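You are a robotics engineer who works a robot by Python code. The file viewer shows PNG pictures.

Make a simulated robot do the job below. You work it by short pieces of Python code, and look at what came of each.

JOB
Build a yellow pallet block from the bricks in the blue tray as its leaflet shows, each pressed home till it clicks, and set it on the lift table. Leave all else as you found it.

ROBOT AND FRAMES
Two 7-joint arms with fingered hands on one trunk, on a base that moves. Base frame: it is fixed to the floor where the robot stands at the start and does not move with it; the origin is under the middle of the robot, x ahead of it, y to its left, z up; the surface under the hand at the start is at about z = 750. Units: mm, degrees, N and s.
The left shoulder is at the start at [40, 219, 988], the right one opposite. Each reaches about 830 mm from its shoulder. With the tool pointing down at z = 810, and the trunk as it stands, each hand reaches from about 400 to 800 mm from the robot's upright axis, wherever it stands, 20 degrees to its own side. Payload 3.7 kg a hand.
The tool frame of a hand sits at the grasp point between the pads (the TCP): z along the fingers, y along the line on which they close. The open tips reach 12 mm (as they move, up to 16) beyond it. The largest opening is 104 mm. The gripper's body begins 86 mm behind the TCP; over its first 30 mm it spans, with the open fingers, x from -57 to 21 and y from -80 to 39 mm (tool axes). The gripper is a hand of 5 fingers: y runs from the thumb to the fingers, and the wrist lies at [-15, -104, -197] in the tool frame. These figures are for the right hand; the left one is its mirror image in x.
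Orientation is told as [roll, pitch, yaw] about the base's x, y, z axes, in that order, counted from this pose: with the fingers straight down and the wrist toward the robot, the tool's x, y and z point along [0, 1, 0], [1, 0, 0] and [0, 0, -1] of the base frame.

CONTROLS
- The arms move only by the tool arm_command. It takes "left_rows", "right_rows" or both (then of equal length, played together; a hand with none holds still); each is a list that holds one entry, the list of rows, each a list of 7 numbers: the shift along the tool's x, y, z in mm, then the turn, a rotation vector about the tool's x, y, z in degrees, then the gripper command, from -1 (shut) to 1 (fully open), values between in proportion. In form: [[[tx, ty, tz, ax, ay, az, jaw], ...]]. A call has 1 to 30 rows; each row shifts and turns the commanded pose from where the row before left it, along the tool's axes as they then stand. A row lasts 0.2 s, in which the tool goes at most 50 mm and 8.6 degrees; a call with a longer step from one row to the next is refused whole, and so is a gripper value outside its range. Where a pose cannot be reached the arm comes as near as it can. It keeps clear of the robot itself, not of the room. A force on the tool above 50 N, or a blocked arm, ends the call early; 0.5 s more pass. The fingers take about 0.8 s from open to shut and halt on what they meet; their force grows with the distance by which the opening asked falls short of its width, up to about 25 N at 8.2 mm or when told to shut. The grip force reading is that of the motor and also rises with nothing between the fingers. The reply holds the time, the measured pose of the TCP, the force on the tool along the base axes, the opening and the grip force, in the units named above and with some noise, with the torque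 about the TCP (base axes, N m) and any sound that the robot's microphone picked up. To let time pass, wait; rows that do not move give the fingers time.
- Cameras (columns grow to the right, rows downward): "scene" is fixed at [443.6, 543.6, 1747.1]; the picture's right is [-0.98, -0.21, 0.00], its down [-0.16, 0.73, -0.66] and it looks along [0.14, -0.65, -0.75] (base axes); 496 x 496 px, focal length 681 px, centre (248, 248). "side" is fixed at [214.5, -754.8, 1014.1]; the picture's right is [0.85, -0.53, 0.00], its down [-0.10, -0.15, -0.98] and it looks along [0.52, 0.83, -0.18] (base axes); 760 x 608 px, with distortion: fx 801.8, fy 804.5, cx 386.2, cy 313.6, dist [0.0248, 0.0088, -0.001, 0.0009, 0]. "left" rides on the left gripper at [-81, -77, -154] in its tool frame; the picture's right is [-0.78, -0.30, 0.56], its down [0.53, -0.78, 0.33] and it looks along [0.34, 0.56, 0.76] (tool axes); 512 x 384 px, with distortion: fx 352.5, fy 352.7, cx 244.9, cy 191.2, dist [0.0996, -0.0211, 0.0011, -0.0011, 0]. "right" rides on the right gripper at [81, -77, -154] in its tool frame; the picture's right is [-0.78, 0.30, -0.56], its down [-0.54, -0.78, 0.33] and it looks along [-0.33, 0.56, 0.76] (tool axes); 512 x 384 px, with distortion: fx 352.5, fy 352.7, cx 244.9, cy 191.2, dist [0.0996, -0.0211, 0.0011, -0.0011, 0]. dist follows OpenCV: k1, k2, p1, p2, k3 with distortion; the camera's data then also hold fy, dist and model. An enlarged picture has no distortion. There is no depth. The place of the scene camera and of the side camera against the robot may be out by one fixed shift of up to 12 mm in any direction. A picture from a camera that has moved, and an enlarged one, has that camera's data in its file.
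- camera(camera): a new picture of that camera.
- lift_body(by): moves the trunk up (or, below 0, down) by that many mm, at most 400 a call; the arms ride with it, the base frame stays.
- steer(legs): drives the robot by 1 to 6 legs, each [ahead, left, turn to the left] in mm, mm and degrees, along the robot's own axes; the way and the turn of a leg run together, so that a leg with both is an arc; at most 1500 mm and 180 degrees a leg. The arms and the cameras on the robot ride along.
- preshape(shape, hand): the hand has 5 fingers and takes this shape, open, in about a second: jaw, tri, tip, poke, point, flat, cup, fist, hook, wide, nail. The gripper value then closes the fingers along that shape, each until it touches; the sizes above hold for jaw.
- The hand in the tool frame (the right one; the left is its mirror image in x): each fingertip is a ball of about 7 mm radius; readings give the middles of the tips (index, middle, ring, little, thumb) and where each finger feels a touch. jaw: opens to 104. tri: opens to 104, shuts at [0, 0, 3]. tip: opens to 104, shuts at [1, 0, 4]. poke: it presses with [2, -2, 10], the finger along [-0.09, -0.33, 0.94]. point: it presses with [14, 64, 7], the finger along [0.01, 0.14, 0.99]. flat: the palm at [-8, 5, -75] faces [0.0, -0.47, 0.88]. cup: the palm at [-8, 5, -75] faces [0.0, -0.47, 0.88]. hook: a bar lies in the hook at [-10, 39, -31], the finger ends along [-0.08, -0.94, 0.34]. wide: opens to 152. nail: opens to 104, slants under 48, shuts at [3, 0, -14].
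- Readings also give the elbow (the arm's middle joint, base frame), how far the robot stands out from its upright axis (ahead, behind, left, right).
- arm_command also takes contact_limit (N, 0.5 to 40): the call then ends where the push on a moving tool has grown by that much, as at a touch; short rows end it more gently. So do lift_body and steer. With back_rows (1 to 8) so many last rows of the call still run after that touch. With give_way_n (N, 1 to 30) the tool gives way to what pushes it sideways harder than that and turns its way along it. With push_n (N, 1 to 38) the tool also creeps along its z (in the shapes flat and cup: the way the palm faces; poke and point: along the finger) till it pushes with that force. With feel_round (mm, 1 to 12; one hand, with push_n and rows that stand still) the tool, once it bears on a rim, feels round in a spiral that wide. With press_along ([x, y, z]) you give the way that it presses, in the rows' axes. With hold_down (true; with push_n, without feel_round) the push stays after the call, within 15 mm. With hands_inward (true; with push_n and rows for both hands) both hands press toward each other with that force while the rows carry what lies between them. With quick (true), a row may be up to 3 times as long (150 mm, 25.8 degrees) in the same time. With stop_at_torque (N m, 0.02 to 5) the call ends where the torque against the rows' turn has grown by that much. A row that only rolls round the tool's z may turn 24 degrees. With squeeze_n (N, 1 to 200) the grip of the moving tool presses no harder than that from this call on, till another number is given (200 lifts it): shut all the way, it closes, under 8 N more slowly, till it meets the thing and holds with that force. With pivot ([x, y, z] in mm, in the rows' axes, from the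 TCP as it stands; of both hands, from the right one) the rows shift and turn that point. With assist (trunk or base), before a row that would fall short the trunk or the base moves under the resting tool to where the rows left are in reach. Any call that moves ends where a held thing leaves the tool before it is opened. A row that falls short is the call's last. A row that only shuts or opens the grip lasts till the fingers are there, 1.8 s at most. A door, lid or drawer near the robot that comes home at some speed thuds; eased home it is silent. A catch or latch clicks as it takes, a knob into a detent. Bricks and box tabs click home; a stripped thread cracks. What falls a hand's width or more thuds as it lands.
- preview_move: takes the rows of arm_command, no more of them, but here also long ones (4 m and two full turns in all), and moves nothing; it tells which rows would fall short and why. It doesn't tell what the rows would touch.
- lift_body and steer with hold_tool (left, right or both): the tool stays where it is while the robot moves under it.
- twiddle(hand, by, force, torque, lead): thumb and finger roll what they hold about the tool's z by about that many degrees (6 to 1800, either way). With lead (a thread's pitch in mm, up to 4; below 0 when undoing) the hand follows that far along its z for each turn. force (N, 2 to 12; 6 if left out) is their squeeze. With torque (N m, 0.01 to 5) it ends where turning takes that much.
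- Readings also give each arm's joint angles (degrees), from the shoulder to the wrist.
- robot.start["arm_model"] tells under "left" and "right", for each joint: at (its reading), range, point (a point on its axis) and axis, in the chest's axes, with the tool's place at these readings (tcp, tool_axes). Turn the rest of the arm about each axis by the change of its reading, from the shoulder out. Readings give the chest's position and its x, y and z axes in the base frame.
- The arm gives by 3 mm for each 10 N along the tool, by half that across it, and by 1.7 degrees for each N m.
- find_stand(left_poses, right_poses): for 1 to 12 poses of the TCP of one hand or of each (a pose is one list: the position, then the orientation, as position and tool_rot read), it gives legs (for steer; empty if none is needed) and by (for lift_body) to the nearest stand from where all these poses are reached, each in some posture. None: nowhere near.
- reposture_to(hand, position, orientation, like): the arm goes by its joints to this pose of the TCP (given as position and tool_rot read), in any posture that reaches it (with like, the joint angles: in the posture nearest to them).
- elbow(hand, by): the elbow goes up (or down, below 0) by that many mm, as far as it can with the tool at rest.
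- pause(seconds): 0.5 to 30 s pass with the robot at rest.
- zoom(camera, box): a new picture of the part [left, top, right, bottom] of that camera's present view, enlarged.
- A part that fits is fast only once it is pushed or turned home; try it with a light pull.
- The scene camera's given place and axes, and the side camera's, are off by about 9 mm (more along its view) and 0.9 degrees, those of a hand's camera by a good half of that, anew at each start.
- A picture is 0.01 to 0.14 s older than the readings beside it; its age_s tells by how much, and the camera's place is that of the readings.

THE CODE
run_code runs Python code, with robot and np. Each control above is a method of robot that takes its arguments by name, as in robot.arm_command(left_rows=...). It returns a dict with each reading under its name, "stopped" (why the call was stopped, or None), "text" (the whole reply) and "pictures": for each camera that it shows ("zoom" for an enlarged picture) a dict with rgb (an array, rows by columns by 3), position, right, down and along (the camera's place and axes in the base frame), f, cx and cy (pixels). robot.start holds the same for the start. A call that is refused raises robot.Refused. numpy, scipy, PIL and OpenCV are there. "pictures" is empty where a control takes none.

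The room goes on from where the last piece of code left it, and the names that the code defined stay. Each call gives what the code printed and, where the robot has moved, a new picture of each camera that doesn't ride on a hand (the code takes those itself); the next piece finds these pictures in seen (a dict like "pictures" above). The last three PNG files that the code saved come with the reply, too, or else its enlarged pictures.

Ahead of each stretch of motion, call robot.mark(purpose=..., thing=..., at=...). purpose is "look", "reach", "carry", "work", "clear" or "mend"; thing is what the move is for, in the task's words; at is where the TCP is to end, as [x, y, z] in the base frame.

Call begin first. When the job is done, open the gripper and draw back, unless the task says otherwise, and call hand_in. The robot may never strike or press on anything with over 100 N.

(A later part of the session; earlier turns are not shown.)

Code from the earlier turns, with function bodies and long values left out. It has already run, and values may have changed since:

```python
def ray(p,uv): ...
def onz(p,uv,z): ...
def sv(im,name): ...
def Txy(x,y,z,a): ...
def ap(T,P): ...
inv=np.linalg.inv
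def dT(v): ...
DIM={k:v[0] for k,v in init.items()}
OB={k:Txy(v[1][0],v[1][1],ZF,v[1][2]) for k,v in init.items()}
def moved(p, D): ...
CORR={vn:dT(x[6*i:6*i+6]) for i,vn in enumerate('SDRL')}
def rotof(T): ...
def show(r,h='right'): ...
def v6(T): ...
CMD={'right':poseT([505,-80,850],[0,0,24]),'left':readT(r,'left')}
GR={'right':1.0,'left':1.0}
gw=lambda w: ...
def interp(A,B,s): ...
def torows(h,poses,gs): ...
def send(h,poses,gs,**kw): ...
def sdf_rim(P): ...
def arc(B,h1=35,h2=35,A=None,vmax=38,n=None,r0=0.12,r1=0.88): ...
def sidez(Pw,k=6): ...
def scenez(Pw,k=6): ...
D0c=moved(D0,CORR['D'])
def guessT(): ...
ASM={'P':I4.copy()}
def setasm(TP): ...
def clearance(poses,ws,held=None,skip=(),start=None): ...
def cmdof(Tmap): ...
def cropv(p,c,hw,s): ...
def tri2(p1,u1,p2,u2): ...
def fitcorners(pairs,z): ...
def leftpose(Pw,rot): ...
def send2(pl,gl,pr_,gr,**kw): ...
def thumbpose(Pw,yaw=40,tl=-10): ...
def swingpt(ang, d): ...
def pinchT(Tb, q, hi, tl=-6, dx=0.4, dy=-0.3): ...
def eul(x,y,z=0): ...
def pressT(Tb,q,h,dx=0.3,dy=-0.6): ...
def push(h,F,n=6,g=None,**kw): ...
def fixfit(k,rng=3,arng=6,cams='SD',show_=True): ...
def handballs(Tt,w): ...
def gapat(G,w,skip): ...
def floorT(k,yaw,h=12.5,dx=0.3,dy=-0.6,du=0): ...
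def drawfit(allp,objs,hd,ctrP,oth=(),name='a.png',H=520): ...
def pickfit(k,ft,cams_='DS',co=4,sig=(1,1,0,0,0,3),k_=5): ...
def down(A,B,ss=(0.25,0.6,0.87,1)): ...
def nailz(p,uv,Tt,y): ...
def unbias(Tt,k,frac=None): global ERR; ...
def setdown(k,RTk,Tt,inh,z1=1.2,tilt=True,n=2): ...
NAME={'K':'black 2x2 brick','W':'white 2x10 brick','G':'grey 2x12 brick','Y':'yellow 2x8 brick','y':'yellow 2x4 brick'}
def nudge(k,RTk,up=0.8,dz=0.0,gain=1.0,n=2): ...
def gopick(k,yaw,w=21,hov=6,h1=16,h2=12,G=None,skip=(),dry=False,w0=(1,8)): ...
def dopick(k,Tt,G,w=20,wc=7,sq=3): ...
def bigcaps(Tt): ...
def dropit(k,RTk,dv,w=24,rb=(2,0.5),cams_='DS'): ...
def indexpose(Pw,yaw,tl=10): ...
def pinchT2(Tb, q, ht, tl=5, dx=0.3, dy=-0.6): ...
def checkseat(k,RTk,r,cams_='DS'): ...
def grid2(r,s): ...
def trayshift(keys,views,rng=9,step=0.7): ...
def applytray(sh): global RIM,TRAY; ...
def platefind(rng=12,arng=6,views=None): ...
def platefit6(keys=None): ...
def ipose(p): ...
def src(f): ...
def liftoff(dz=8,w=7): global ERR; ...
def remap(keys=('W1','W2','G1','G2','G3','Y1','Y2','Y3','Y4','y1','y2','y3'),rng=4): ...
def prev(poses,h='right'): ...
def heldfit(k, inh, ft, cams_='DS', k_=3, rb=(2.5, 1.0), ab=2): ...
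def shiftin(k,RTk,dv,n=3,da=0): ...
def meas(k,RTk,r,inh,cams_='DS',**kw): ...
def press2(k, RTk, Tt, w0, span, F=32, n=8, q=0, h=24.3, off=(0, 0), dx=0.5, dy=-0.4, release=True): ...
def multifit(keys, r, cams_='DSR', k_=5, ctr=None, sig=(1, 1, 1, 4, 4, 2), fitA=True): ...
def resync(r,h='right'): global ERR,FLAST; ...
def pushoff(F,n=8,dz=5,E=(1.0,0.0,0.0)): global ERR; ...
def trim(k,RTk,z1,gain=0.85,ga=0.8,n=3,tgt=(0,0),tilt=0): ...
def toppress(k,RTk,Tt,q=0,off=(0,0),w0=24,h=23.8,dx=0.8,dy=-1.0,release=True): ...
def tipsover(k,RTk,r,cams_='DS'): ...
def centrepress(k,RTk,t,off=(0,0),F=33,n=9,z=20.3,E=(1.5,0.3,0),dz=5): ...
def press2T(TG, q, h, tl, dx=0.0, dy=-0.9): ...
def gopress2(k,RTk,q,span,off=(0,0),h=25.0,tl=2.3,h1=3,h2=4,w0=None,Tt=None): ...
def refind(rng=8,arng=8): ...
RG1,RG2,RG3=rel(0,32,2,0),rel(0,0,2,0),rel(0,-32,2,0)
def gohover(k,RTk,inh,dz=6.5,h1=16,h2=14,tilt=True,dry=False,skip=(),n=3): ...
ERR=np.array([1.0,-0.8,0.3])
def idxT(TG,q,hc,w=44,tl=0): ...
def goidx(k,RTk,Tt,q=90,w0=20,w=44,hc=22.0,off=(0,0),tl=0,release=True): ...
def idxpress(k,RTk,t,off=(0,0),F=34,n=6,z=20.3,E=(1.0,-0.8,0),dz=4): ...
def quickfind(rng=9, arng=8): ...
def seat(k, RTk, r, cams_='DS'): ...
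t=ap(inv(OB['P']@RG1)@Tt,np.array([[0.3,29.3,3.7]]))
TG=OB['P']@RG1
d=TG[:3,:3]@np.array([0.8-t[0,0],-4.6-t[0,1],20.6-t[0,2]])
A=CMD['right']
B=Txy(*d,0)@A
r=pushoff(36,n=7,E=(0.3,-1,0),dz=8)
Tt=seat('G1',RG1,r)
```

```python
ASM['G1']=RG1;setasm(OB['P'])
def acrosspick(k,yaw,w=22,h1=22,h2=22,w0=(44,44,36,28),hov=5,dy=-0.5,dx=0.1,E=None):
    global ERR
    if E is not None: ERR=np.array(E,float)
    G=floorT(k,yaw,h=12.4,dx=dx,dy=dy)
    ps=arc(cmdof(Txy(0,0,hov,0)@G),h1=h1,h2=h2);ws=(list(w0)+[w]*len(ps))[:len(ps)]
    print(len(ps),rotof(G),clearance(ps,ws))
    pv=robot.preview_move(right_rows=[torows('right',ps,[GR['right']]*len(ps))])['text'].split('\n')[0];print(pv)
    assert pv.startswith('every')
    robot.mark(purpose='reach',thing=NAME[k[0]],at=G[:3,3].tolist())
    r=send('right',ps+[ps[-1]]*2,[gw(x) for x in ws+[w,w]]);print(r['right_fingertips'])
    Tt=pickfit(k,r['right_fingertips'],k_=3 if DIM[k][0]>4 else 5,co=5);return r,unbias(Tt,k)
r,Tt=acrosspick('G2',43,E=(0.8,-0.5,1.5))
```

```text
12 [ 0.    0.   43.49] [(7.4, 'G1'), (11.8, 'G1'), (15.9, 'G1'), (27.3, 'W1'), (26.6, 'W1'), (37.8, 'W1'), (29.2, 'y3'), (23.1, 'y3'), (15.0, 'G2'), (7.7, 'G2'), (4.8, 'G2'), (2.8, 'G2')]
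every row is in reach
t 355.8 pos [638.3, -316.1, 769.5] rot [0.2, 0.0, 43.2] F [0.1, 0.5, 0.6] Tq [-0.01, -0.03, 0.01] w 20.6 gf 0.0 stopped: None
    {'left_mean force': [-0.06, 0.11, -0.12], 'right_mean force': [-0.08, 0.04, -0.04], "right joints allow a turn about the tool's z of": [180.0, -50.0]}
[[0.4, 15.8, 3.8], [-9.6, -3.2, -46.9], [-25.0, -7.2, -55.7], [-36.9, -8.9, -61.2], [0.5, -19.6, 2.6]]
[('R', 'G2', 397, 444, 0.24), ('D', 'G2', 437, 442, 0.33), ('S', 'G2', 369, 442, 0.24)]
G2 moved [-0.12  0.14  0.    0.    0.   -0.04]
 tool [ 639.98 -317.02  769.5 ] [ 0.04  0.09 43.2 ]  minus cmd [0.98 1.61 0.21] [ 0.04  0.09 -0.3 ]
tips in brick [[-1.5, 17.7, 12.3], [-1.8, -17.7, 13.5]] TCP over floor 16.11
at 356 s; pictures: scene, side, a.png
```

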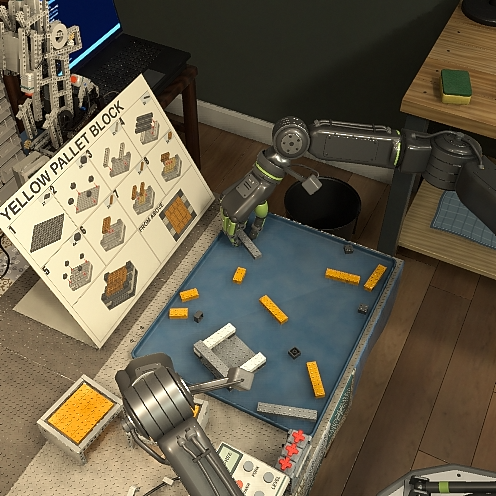

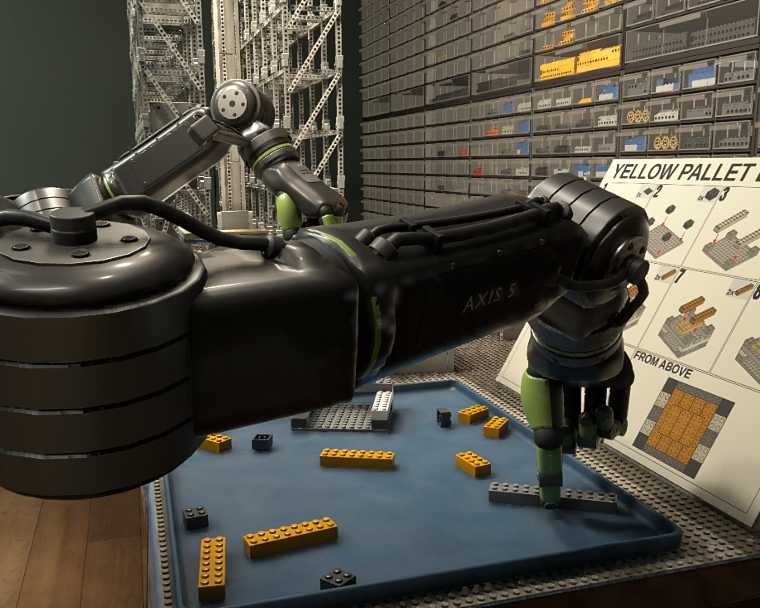

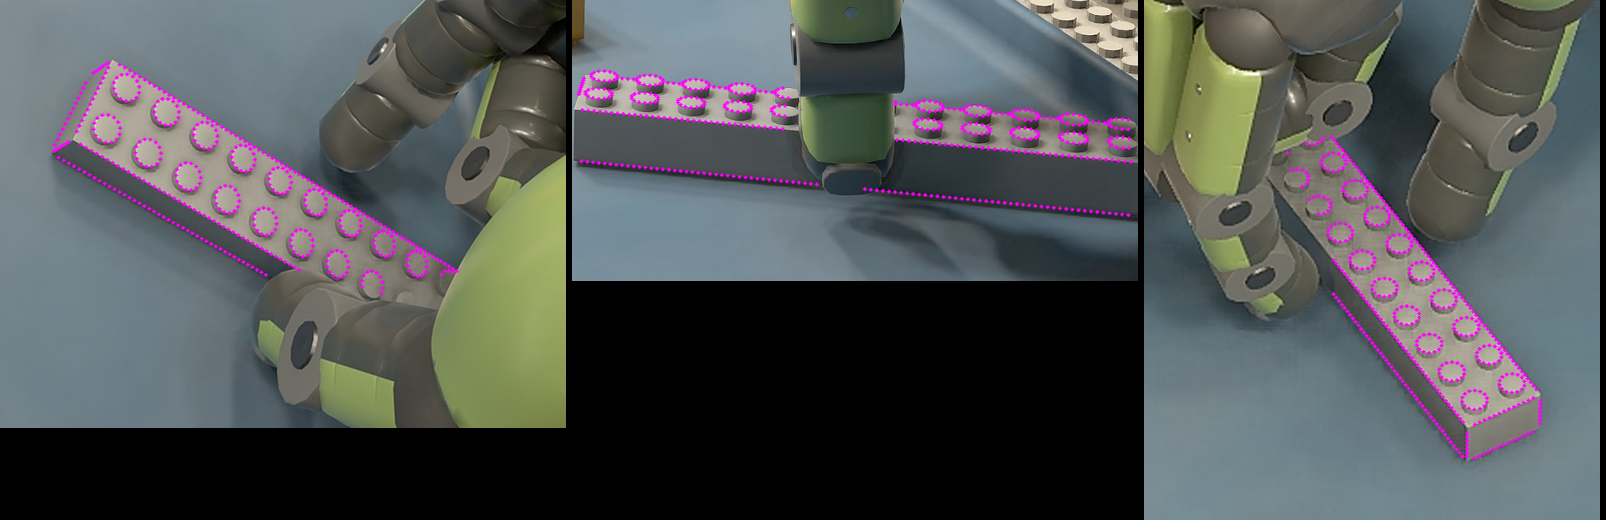

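```python
def grab(k,yaw,Tt,h=12.3,dx=0.1,dy=-0.6,w=21):
    G=floorT(k,yaw,h=h,dx=dx,dy=dy);r=dopick(k,Tt,G,w=w,wc=7,sq=3)
    Tt,inh=heldfit(k,inv(guessT())@OB[k],r['right_fingertips'],ab=4,k_=3 if DIM[k][0]>4 else 5);return r,Tt,inh
r,Tt,inh=grab('G2',43,Tt)
assert inh[2,3]<13.1 and 7<r['right_gripper_width']<13
WH=10;ERR=np.array([0.7,-0.5,1.0])
r=gohover('G2',RG2,inh,dz=6,h1=40,h2=26,tilt=False)
Tt,inh=meas('G2',RG2,r,inh,rb=(2.5,1.0),ab=4,co=4,sig=(2,2,2,8,8,6))
```

```text
t 357.7 pos [637.2, -318.6, 767.0] rot [0.2, 0.0, 43.2] F [-0.3, -0.2, 0.2] Tq [0.0, 0.0, 0.0] w 11.8 gf 3.2 stopped: None
    {'left_mean force': [0.31, 0.08, -0.06], 'right_mean force': [0.12, 0.28, 0.22], 'right_touch': [[0.9, 6.2, 4.2], None, None, None, [-0.1, -9.7, 4.3]], "right joints allow a turn about the tool's z of": [180.0, -50.0]}
[[0.9, 11.8, 4.3], [-9.4, -3.1, -51.1], [-24.8, -6.9, -58.6], [-36.2, -6.6, -65.2], [-0.4, -16.4, 3.0]]
[('R', 'G2', 352, 412, 0.15)]
in hand [-0.79 -0.55 12.88 -2.1   2.05 89.39]  tips in brick [[-1.6, 12.7, 8.0], [-0.5, -15.4, 10.6]]
13 [ 0.    0.   52.87] [(2.7, 'rim'), (2.9, 'rim'), (5.7, 'rim'), (16.3, 'rim'), (23.9, 'y3'), (29.1, 'y3'), (33.5, 'Y1'), (33.6, 'W1'), (24.8, 'W1'), (21.6, 'W1'), (14.4, 'G1'), (7.7, 'G1'), (2.8, 'G1')]
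every row is in reach
t 361.0 pos [604.0, -46.5, 795.2] rot [-0.3, -0.2, 52.7] F [1.3, -0.4, 0.1] Tq [-0.03, 0.01, -0.02] w 11.4 gf 3.4 stopped: None
    {'left_mean force': [-0.33, -0.2, -0.04], 'right_mean force': [0.29, -0.21, 0.19], 'right_touch': [[0.5, 6.1, 3.7], None, None, None, [-0.6, -9.8, 4.3]], "right joints allow a turn about the tool's z of": [190.0, -100.0]}
[[1.4, 11.5, 4.2], [-8.3, -3.0, -52.7], [-24.8, -5.7, -59.7], [-35.7, -7.4, -65.5], [-0.4, -16.4, 3.0]]
plate moved [0.01 0.01 0.01]
 tool [605.96 -46.51 794.24] [-0.21 -0.14 52.71]  minus cmd [0.41 0.75 0.55] [-0.21 -0.14 -0.16]
[('R', 'G2', 393, 406, 0.2), ('D', 'G2', 469, 523, 0.28), ('S', 'G2', 325, 380, 0.27)]
in hand [-0.95 -0.47 13.18 -3.43  3.01 88.84]  tips in brick [[-2.1, 12.6, 8.1], [-0.8, -15.1, 11.3]]
OFFSET [-0.78  0.93  5.26  4.28 -0.52  0.36]
at 361 s; pictures: scene, side, a.png
```

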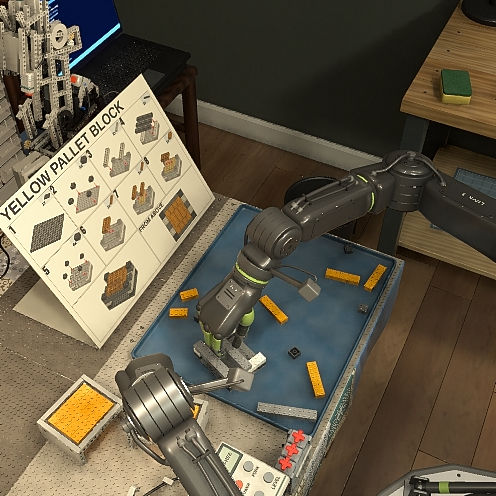

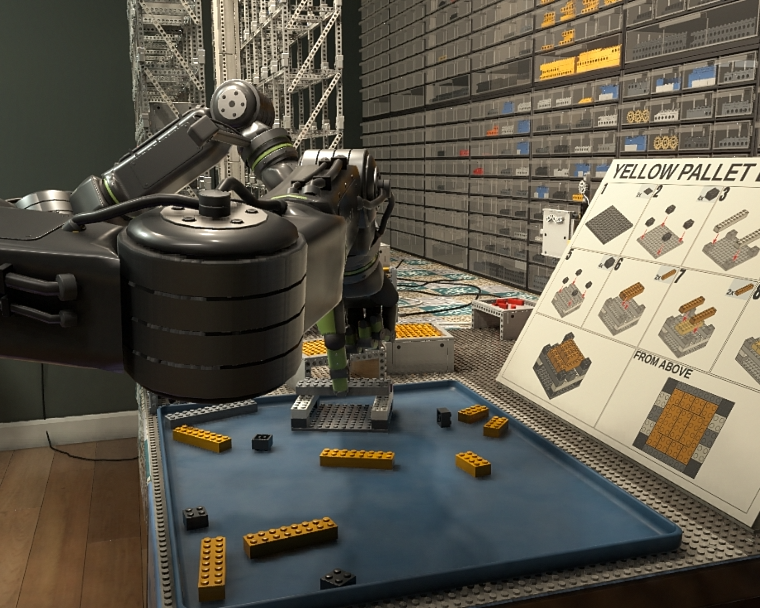

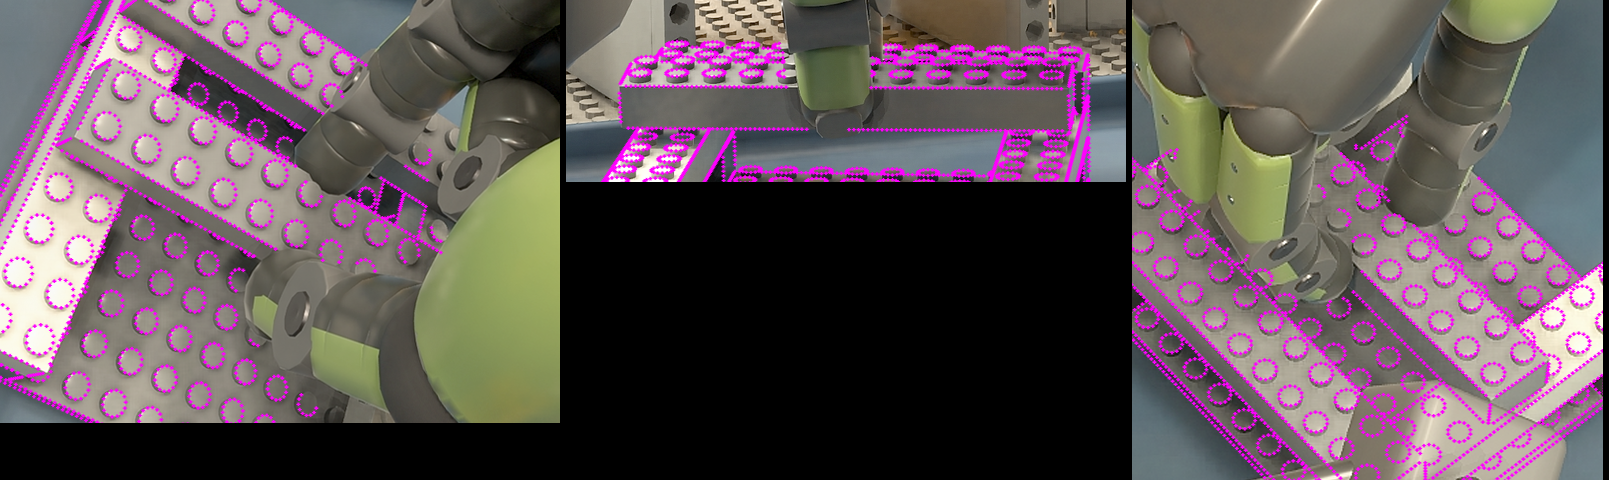

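```python
r=setdown('G2',RG2,Tt,inh,z1=2.7,tilt=False,n=2)
Tt,inh=meas('G2',RG2,r,inh,ab=1.5)
```

```text
t 362.3 pos [606.1, -47.9, 792.8] rot [-0.1, -0.1, 52.1] F [0.8, 0.2, -1.0] Tq [-0.02, 0.0, 0.03] w 11.4 gf 3.1 stopped: None
    {'left_mean force': [0.19, 0.46, -0.15], 'right_mean force': [0.03, -0.25, 0.1], 'right_touch': [[0.5, 6.1, 4.0], None, None, None, [0.0, -9.8, 4.0]], "right joints allow a turn about the tool's z of": [190.0, -100.0]}
plate moved [-0.01  0.01  0.01]
 tool [606.93 -47.56 792.53] [-0.18 -0.12 52.21]  minus cmd [1.31 0.9  1.39] [-0.18 -0.12 -0.32]
[('R', 'G2', 393, 406, 0.2), ('D', 'G2', 479, 525, 0.27), ('S', 'G2', 316, 381, 0.26)]
in hand [-0.94 -0.46 13.16 -3.49  3.12 88.83]  tips in brick [[-2.1, 12.6, 8.1], [-0.8, -15.1, 11.3]]
OFFSET [ 0.62  0.65  3.56  4.38 -0.47 -0.14]
at 362 s; pictures: scene, side, a.png
```

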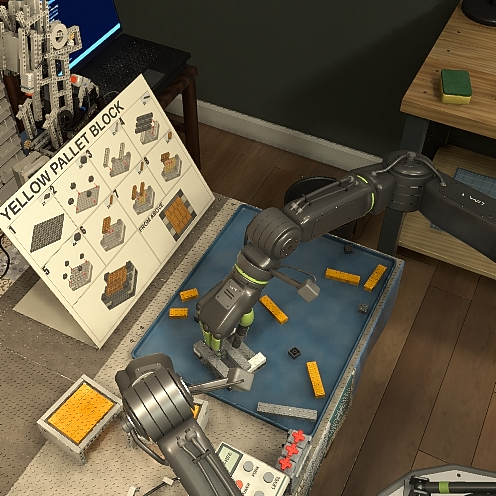

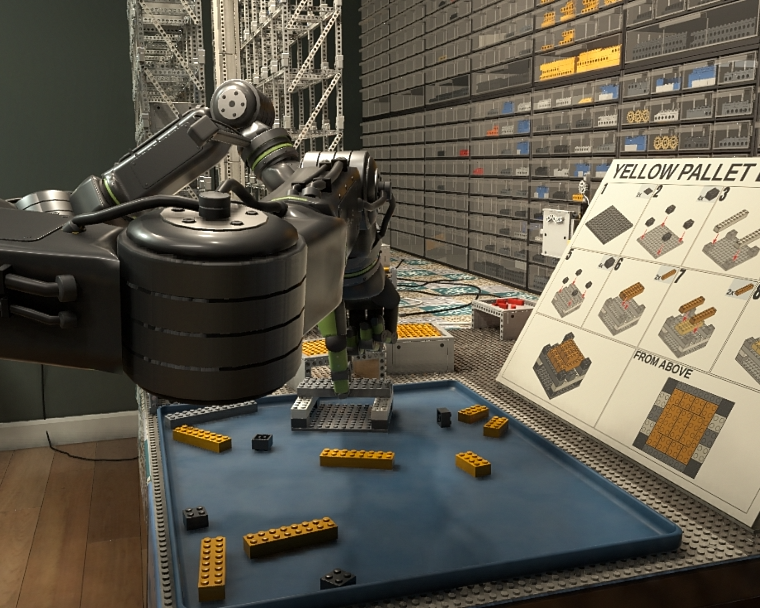

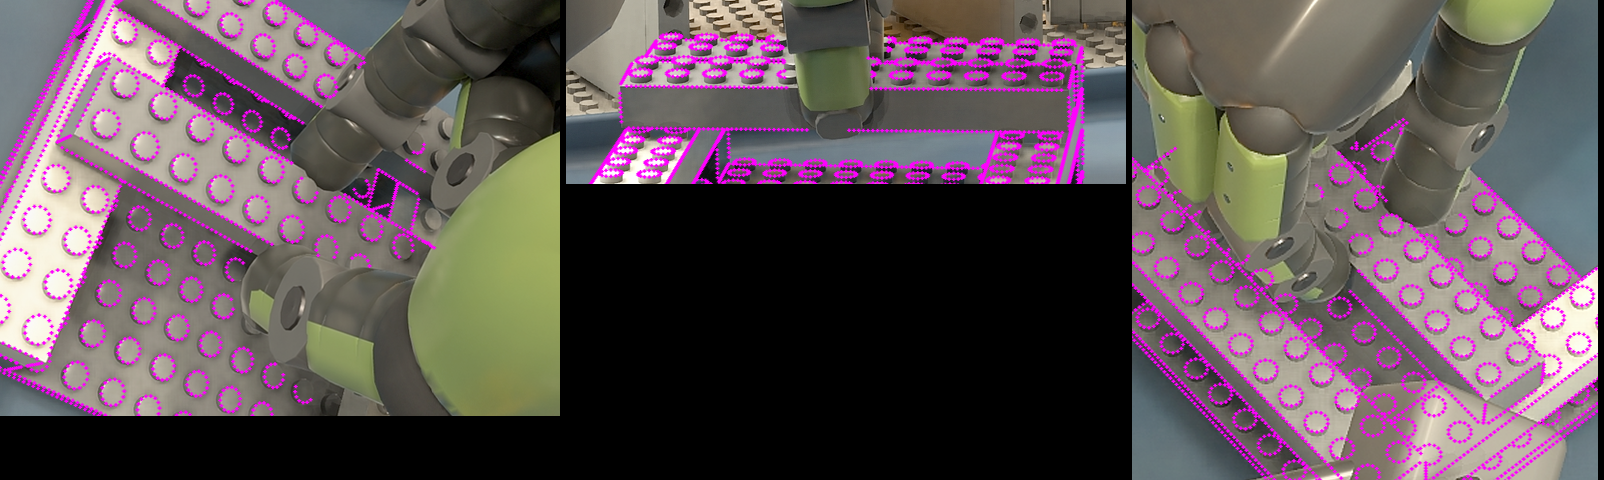

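```python
r=trim('G2',RG2,2.0,gain=0.9,ga=0.8,n=2,tgt=(0,0.15))
Tt,inh=meas('G2',RG2,r,inh,ab=1.0)
```

```text
t 363.0 pos [604.8, -45.8, 790.1] rot [-0.1, -0.1, 52.1] F [-0.6, -1.1, 1.0] Tq [0.03, 0.03, 0.0] w 11.4 gf 2.8 stopped: None
    {'right_touch': [[1.2, 6.0, 4.1], None, None, None, [0.0, -10.6, 4.1]], "right joints allow a turn about the tool's z of": [190.0, -100.0]}
plate moved [-0.54  0.13  0.07]
 tool [605.95 -47.05 790.39] [-0.23 -0.15 52.2 ]  minus cmd [1.04 1.44 0.82] [-0.23 -0.15 -0.45]
[('R', 'G2', 389, 407, 0.19), ('D', 'G2', 488, 521, 0.24), ('S', 'G2', 317, 380, 0.28)]
in hand [-0.84 -0.64 12.99 -2.    2.82 88.72]  tips in brick [[-2.0, 12.6, 8.1], [-0.9, -15.2, 10.8]]
OFFSET [-0.02  0.17  1.6   3.28  0.27 -0.08]
at 363 s; pictures: scene, side, a.png
```

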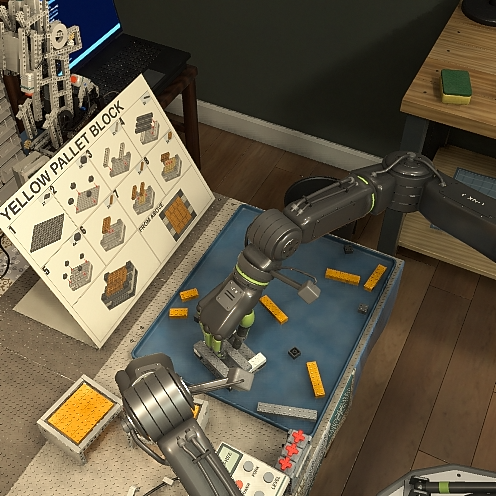

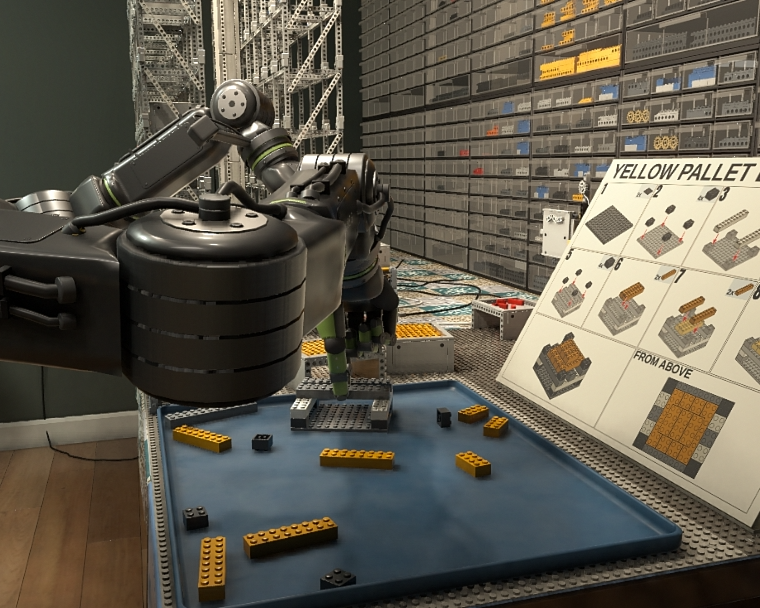

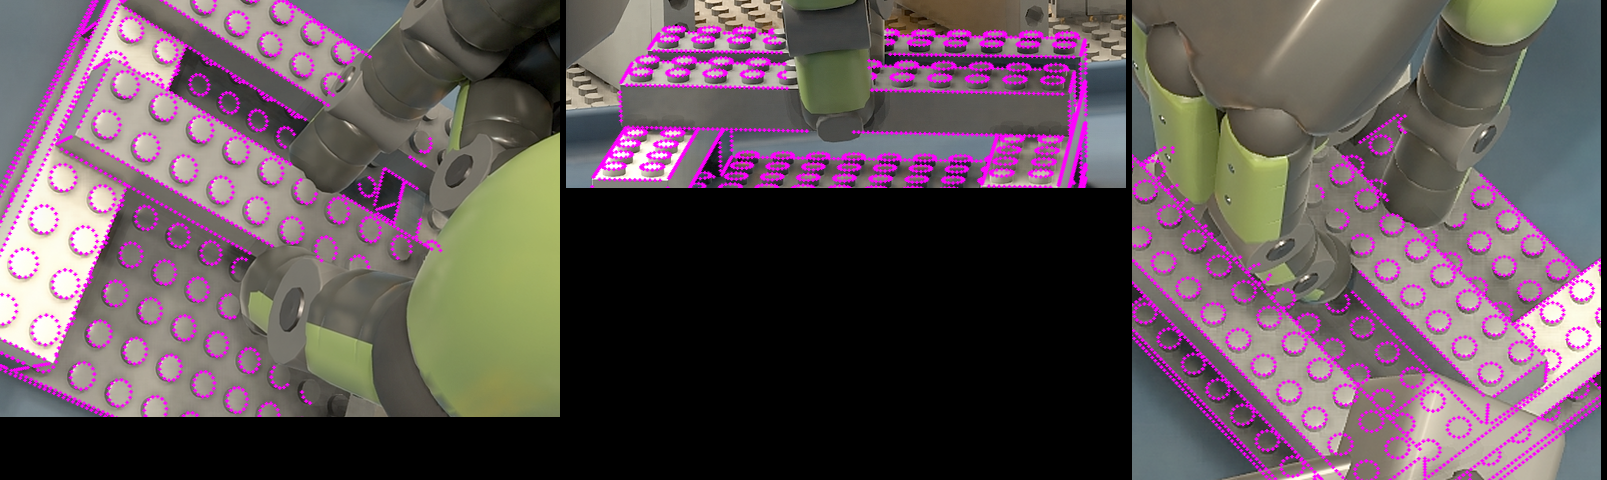

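```python
r=goidx('G2',RG2,Tt,w0=18,off=(0,-2.0),hc=21.5)
Tt,t=tipsover('G2',RG2,r)
```

```text
t 364.1 pos [604.7, -46.0, 789.8] rot [-0.1, -0.1, 52.1] F [1.3, -0.7, -0.6] Tq [-0.01, 0.0, -0.03] w 17.8 gf 0.0 stopped: None
    {'left_mean force': [-0.31, 0.06, -0.16], 'right_mean force': [-0.07, 0.06, 0.3], "right joints allow a turn about the tool's z of": [190.0, -100.0]}
t 365.7 pos [587.4, -72.2, 799.1] rot [0.2, 0.1, 53.7] F [0.3, 0.1, -0.2] Tq [-0.01, 0.01, 0.03] w 42.7 gf 0.1 stopped: None
    {"right joints allow a turn about the tool's z of": [200.0, -140.0]}
[[0.3, 29.1, 4.5], [-9.1, -4.8, -47.8], [-24.9, -7.3, -55.5], [-36.7, -8.3, -62.3], [0.4, -30.4, 3.6]]
[('R', 'A', 2292, 2584, 0.32), ('D', 'A', 2965, 3189, 0.34), ('S', 'A', 2125, 2859, 0.29)]
plate moved [ 0.03  0.   -0.  ]
 tool [588.3  -73.34 800.  ] [ 0.16  0.22 53.74]  minus cmd [ 1.68  1.4  -0.41] [-0.06  0.03 -0.25]
tips [[0.1, -1.8, 19.6], [0.2, -61.2, 20.7]]
at 366 s; pictures: scene, side, a.png
```

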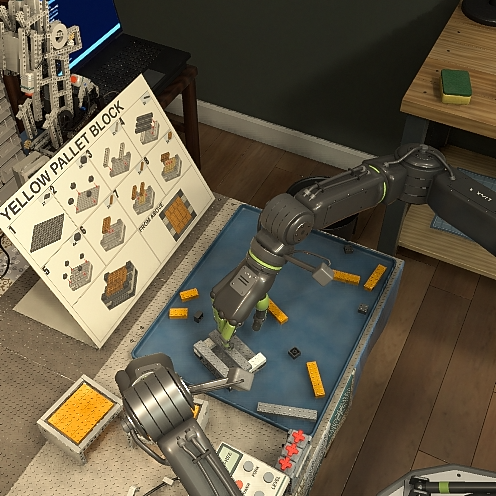

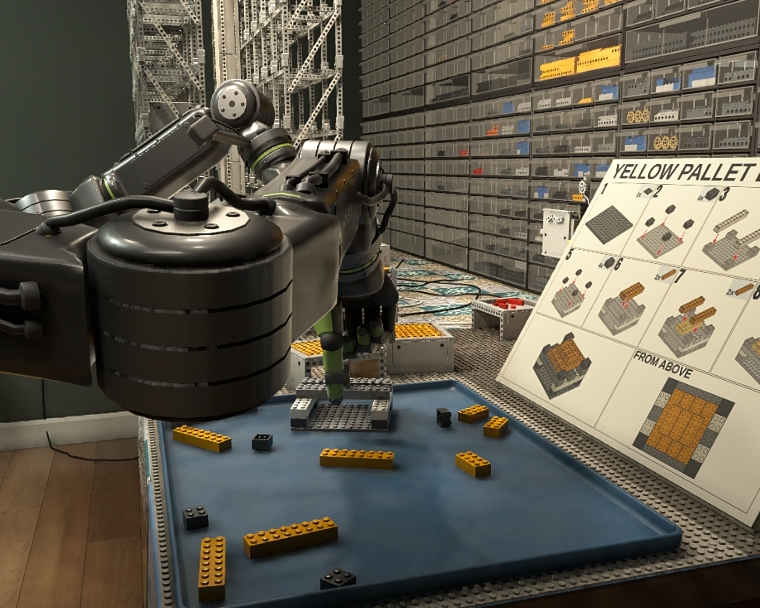

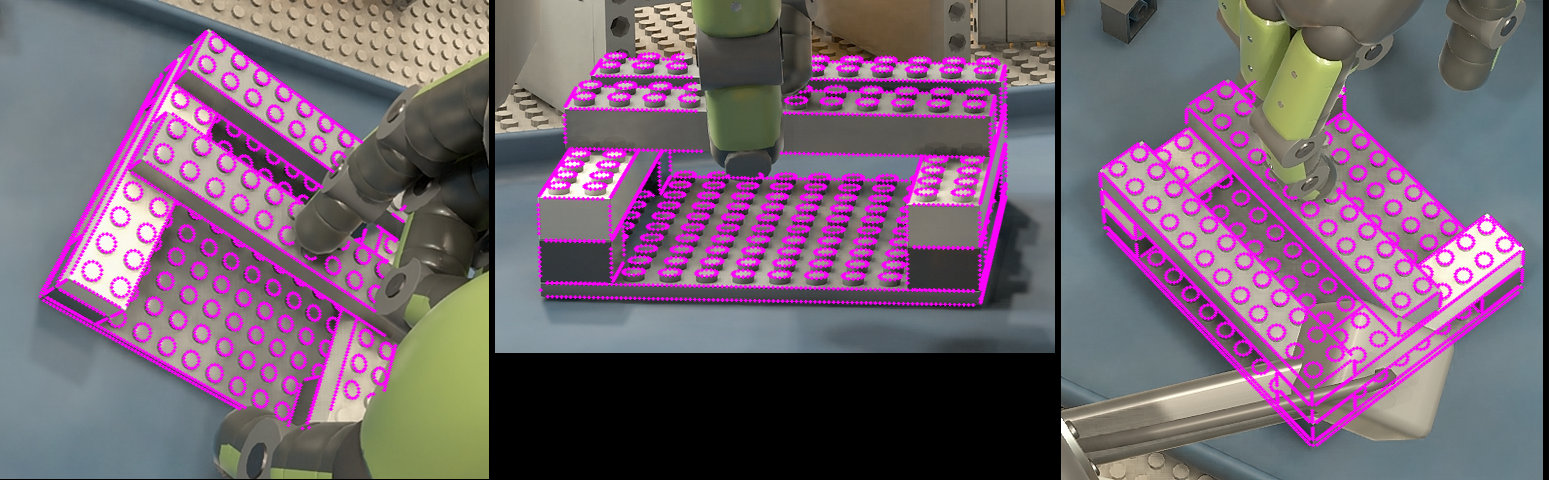

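```python
def pushoff(F,n=7,dz=7,E=(1.0,0.0,0.0),back=0.0):
    global ERR
    g=GR['right'];rows=[[0,-back/3 if 1<=i<4 else 0,0,0,0,0,g] for i in range(n)]
    r=robot.arm_command(right_rows=[rows],push_n=F);show(r);print(r['right_fingertips']);resync(r)
    A=CMD['right'];B=Txy(0,0,dz+0.68*FLAST+1,0)@A
    robot.mark(purpose='clear',thing='pallet block',at=B[:3,3].tolist())
    r2=send('right',[interp(A,B,.6),B,B],g)
    CMD['right'][:3,3]=r2['right_position'];ERR=np.array(E,float);return r2
def after(k,RTk,r,cams_='DS'):
    ASM[k]=RTk;quickfind();del ASM[k];OB[k]=OB['P']@RTk
    Tt=seat(k,RTk,r,cams_);o=v6(inv(OB['P']@RTk)@OB[k])
    if abs(o[2])<0.2 and abs(o[3])<1.5 and abs(o[4])<(0.25 if DIM[k][0]>4 else 1.5): ASM[k]=RTk;setasm(OB['P']);print(k,'flush')
    return Tt
robot.mark(purpose='work',thing=NAME['G'],at=(Txy(0,0,-3,0)@CMD['right'])[:3,3].tolist())
r=pushoff(37,n=7,E=(0.8,-0.8,0),dz=8,back=2.5)
Tt=after('G2',RG2,r)
```

```text
t 367.6 pos [587.5, -71.4, 795.8] rot [-0.3, -3.4, 53.6] F [-0.7, -3.3, 36.2] Tq [0.91, -0.55, -0.03] w 40.7 gf 0.1 stopped: None
    {'left_mean force': [0.18, 0.07, 0.05], 'right_mean force': [-0.69, -1.32, 33.54], 'right_touch': [[3.4, 29.1, 11.7], None, None, None, None], "right joints allow a turn about the tool's z of": [180.0, -150.0], 'heard': 'click'}
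[[-0.1, 28.0, 4.0], [-9.1, -4.8, -47.8], [-24.9, -7.3, -55.5], [-36.7, -8.3, -62.3], [0.4, -30.4, 3.6]]
t 368.7 pos [585.8, -74.0, 805.9] rot [0.3, 0.2, 53.7] F [0.5, -0.2, -0.1] Tq [-0.01, -0.01, 0.0] w 43.6 gf 0.0 stopped: None
    {"right joints allow a turn about the tool's z of": [190.0, -140.0]}
[(2250, 0.0, [1.0, 1.0]), (1698, 1.4, [0.0, 1.0]), (1653, -1.3, [1.0, 1.0])]
[('R', 'A', 1989, 2167, 0.32), ('D', 'A', 2501, 2692, 0.31), ('S', 'A', 1647, 2325, 0.26)]
plate moved [-0.13 -0.22  0.06]
 tool [586.47 -74.86 805.36] [ 0.16  0.15 53.72]  minus cmd [ 0.67 -0.86 -0.54] [-0.05 -0.05 -0.27]
[(765, (0, 0, 0)), (514, (0.7, 0, -0.8)), (436, (0.7, 5, 0)), (414, (0.7, 0, 0.8)), (345, (0.7, -5, 0)), (233, (1.45, 0, 0))]
[('R', 'G2', 470, 514, 0.24), ('D', 'G2', 475, 510, 0.25), ('S', 'G2', 516, 607, 0.31)]
PLATE [607.22 -47.68 -36.35] SEAT [-0.03  0.06  0.02  0.3  -0.    0.02]
G2 flush
at 369 s; pictures: scene, side, a.png
```

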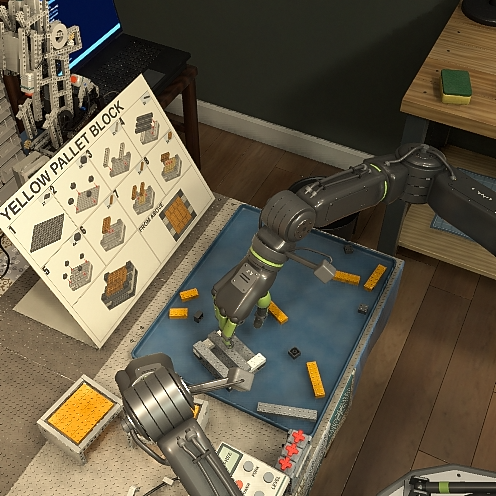

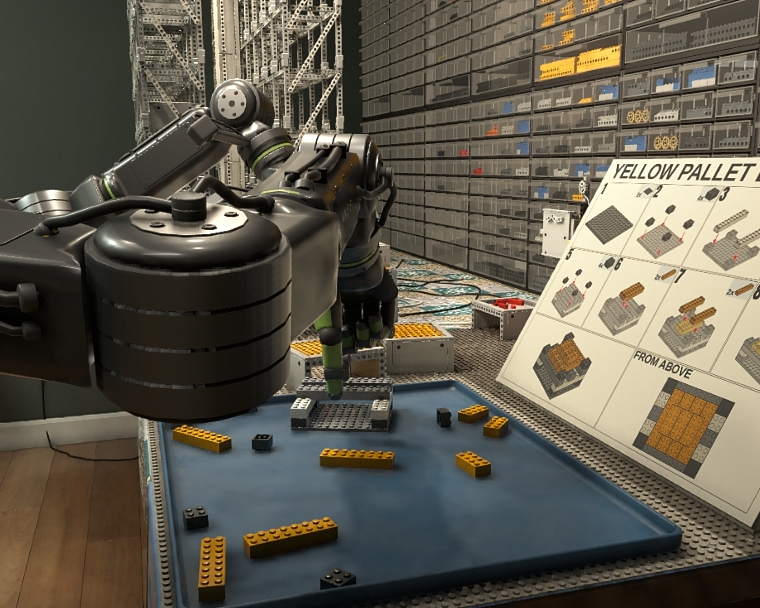

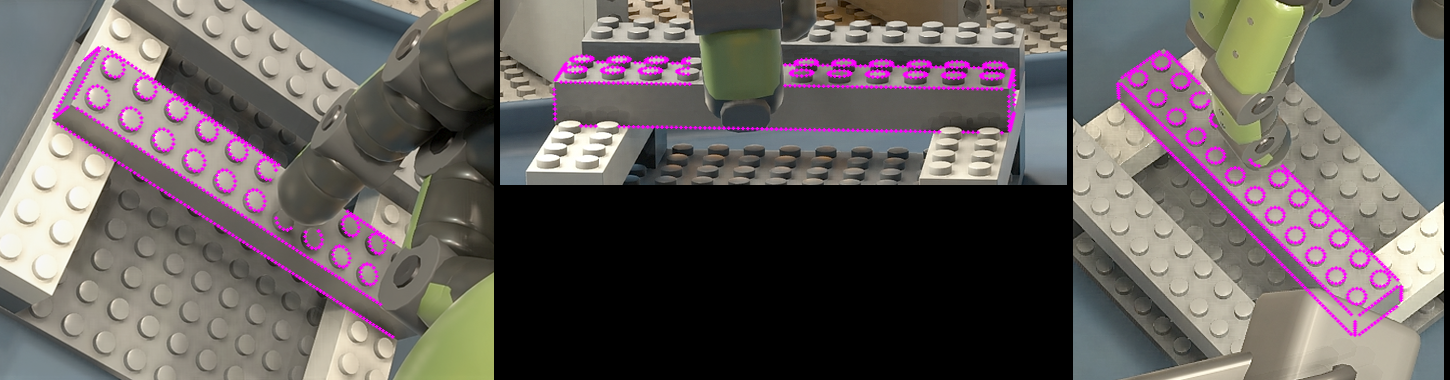

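```python
pS=scenez(np.array([480,80,775.]),5);pD=sidez(np.array([480,70,775.]),6)
def gridpic(p,step=50):
    import cv2
    im=p['rgb'].copy()
    for x in range(0,im.shape[1],step): cv2.line(im,(x,0),(x,8),(255,255,0),1);cv2.putText(im,str(x),(x+2,18),0,0.35,(255,255,0),1)
    for y in range(0,im.shape[0],step): cv2.line(im,(0,y),(8,y),(255,255,0),1);cv2.putText(im,str(y),(10,y+4),0,0.35,(255,255,0),1)
    return im
sv(gridpic(pS),'a.png');sv(gridpic(pD),'b.png')
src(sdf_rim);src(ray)
```

```text
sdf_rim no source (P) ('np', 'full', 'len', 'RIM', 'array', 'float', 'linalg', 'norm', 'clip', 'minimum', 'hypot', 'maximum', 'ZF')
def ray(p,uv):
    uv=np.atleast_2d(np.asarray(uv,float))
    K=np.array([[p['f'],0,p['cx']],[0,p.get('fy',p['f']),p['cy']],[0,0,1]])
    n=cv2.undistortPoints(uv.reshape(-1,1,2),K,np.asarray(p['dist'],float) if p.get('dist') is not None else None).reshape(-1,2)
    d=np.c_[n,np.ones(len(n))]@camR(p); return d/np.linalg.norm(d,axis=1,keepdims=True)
at 369 s; pictures: a.png, b.png
```

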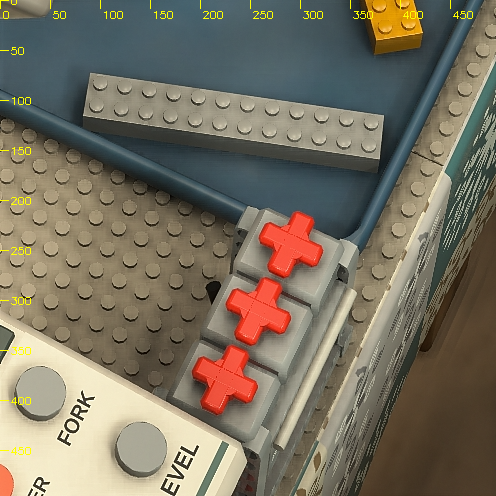

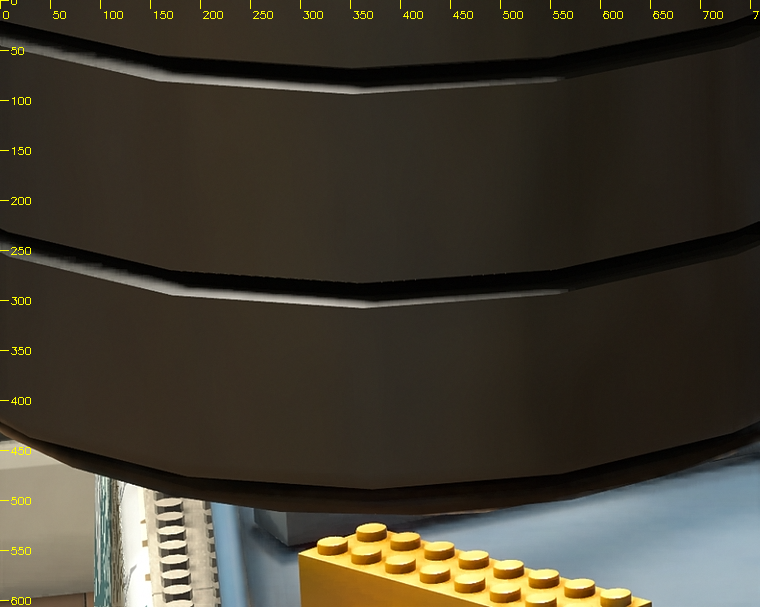

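```python
def tri2(p1,u1,p2,u2):
    d1=ray(p1,u1)[0];d2=ray(p2,u2)[0];o1=np.array(p1['position'],float);o2=np.array(p2['position'],float)
    s=np.linalg.lstsq(np.c_[d1,-d2],o2-o1,rcond=None)[0];a=o1+s[0]*d1;b=o2+s[1]*d2;return ((a+b)/2).round(1),round(float(np.linalg.norm(a-b)),1)
Dc=moved(D0c,CORR['D'])
print(tri2(pS,(290,243),Dc,(166,349)),tri2(pS,(222,378),Dc,(161,340)))
z=tri2(pS,(290,243),Dc,(166,349))[0][2]
print(onz(pS,np.array([[250,206],[345,240],[240,440],[0,318]]),z-6).round(0))
G=floorT('G3',93,h=12.4,dx=0.1,dy=0.3);print(rotof(G),gapat(G,19,()),gapat(G,19,('G3',)))
S,R=handballs(G,19);m=S[:,2]<830;print('hand max y under z830',(S[m,1]+R[m]).max().round(0))
```

```text
(array([469.3,  92.7, 810.9]), 5.1) (array([479.6, 139.1, 811.3]), 1.4)
[[481.  81. 805.]
 [451.  86. 805.]
 [471. 154. 805.]
 [546. 133. 805.]]
[ 0.    0.   93.56] [(0.6, 'rim'), (1.3, 'G3')] [(0.6, 'rim'), (37.1, 'Y4')]
hand max y under z830 71.0
at 369 s; pictures: none, as the robot has not moved
```

```python
r,Tt=acrosspick('G3',93,w=19,h1=14,h2=34,hov=7,dy=0.2,dx=-3,E=(0.6,-1.0,1.0))
```

```text
10 [ 0.    0.   93.56] [(8.4, 'G2'), (11.8, 'G2'), (14.7, 'G2'), (16.9, 'G2'), (16.7, 'G2'), (26.5, 'W2'), (26.9, 'G3'), (18.6, 'G3'), (11.5, 'G3'), (2.4, 'G3')]
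every row is in reach
t 372.0 pos [489.5, 28.2, 770.4] rot [0.0, -0.1, 93.2] F [-0.2, -0.1, -0.7] Tq [0.01, 0.01, 0.0] w 20.6 gf 0.1 stopped: None
    {'left_mean force': [0.11, -0.03, -0.07], 'right_mean force': [-0.16, 0.1, -0.13], "right joints allow a turn about the tool's z of": [180.0, -150.0]}
[[0.6, 16.9, 4.0], [-8.5, -3.9, -47.0], [-24.9, -7.3, -55.5], [-35.2, -8.0, -62.1], [-0.3, -16.7, 2.6]]
[('R', 'G3', 417, 452, 0.16), ('D', 'G3', 18, 481, 1.06), ('S', 'G3', 266, 325, 0.24)]
G3 moved [ 0.13  0.29  0.    0.    0.   -0.01]
 tool [490.42  26.38 770.2 ] [ 0.08  0.03 93.23]  minus cmd [ 1.14 -2.95 -1.6 ] [ 0.08  0.03 -0.33]
tips in brick [[-3.2, 14.4, 12.8], [-2.5, -19.2, 14.2]] TCP over floor 16.8
at 372 s; pictures: scene, side, a.png
```

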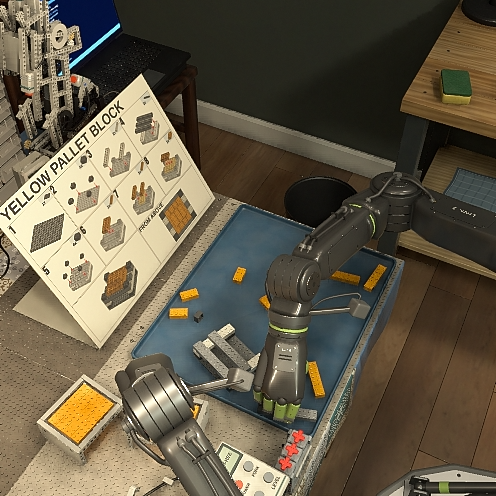

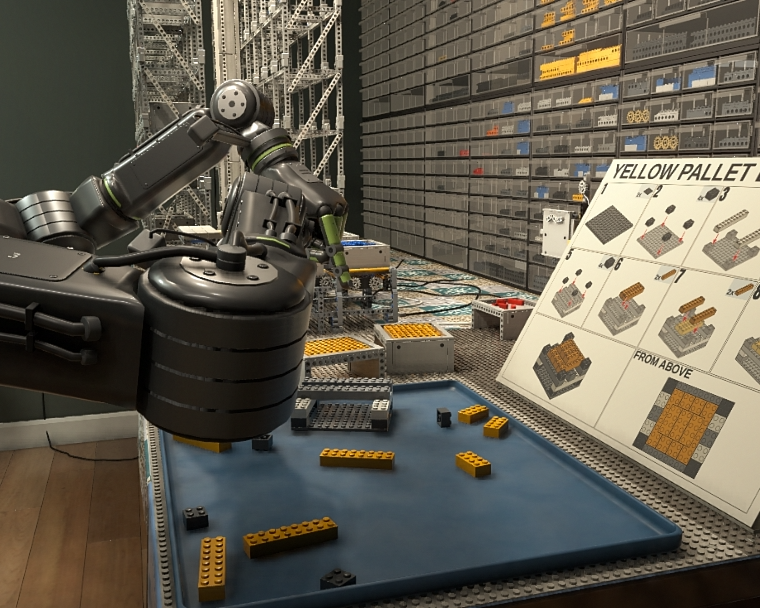

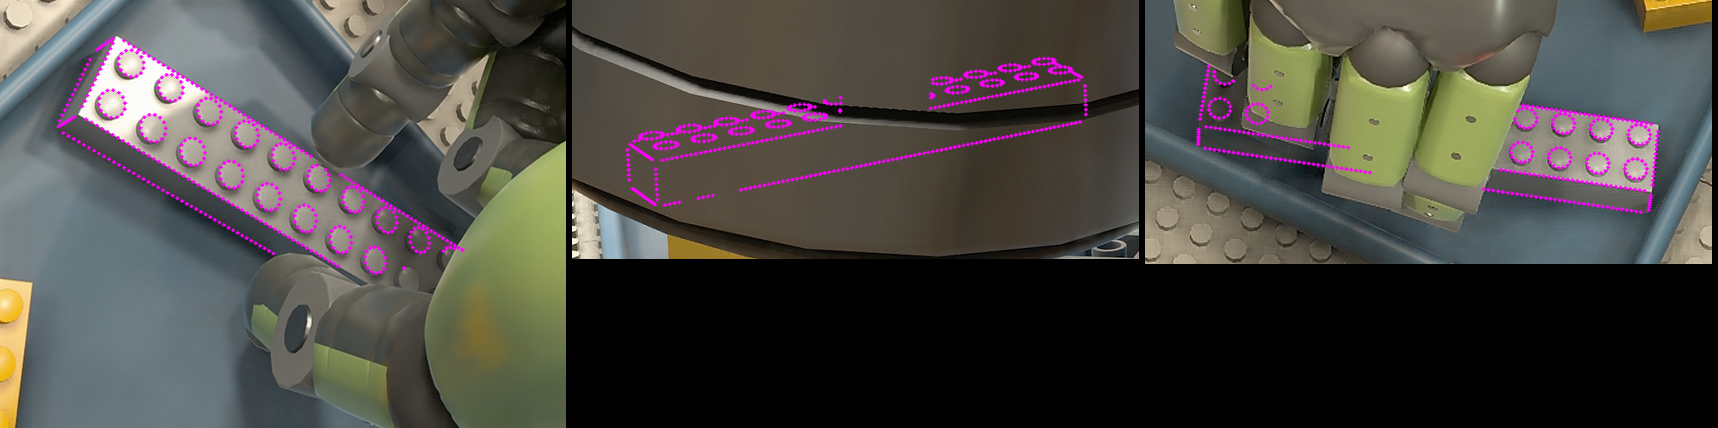

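```python
r,Tt,inh=grab('G3',93,Tt,h=12.2,dx=-3,dy=-0.1,w=19)
assert inh[2,3]<13.1 and 7<r['right_gripper_width']<13
WH=10;ERR=np.array([1.0,-1.0,-0.5])
r=gohover('G3',RG3,inh,dz=6,h1=46,h2=24,tilt=False)
Tt,inh=meas('G3',RG3,r,inh,rb=(2.5,1.0),ab=4,co=4,sig=(2,2,2,8,8,6))
```

```text
t 373.6 pos [489.2, 30.8, 765.6] rot [0.0, -0.2, 93.6] F [0.0, -0.6, 1.3] Tq [-0.02, 0.02, 0.01] w 13.1 gf 2.6 stopped: None
    {'left_mean force': [0.14, -0.29, -0.2], 'right_mean force': [0.18, -0.16, 0.54], 'right_touch': [[1.1, 7.7, 4.3], None, None, None, [1.1, -9.6, 5.0]], "right joints allow a turn about the tool's z of": [180.0, -150.0]}
[[1.8, 14.6, 4.1], [-8.1, -2.2, -48.5], [-25.4, -7.0, -57.3], [-37.3, -8.4, -63.2], [0.7, -13.9, 3.1]]
[('R', 'G3', 345, 377, 0.14)]
in hand [-2.6   0.87 12.87 -0.1   0.12 90.96]  tips in brick [[-4.6, 13.7, 8.7], [-3.1, -14.8, 9.8]]
Traceback (most recent call last):
  File "code212", line 2, in <module>
    assert inh[2,3]<13.1 and 7<r['right_gripper_width']<13
           ^^^^^^^^^^^^^^^^^^^^^^^^^^^^^^^^^^^^^^^^^^^^^^^
AssertionError
at 374 s; pictures: scene, side, a.png
```

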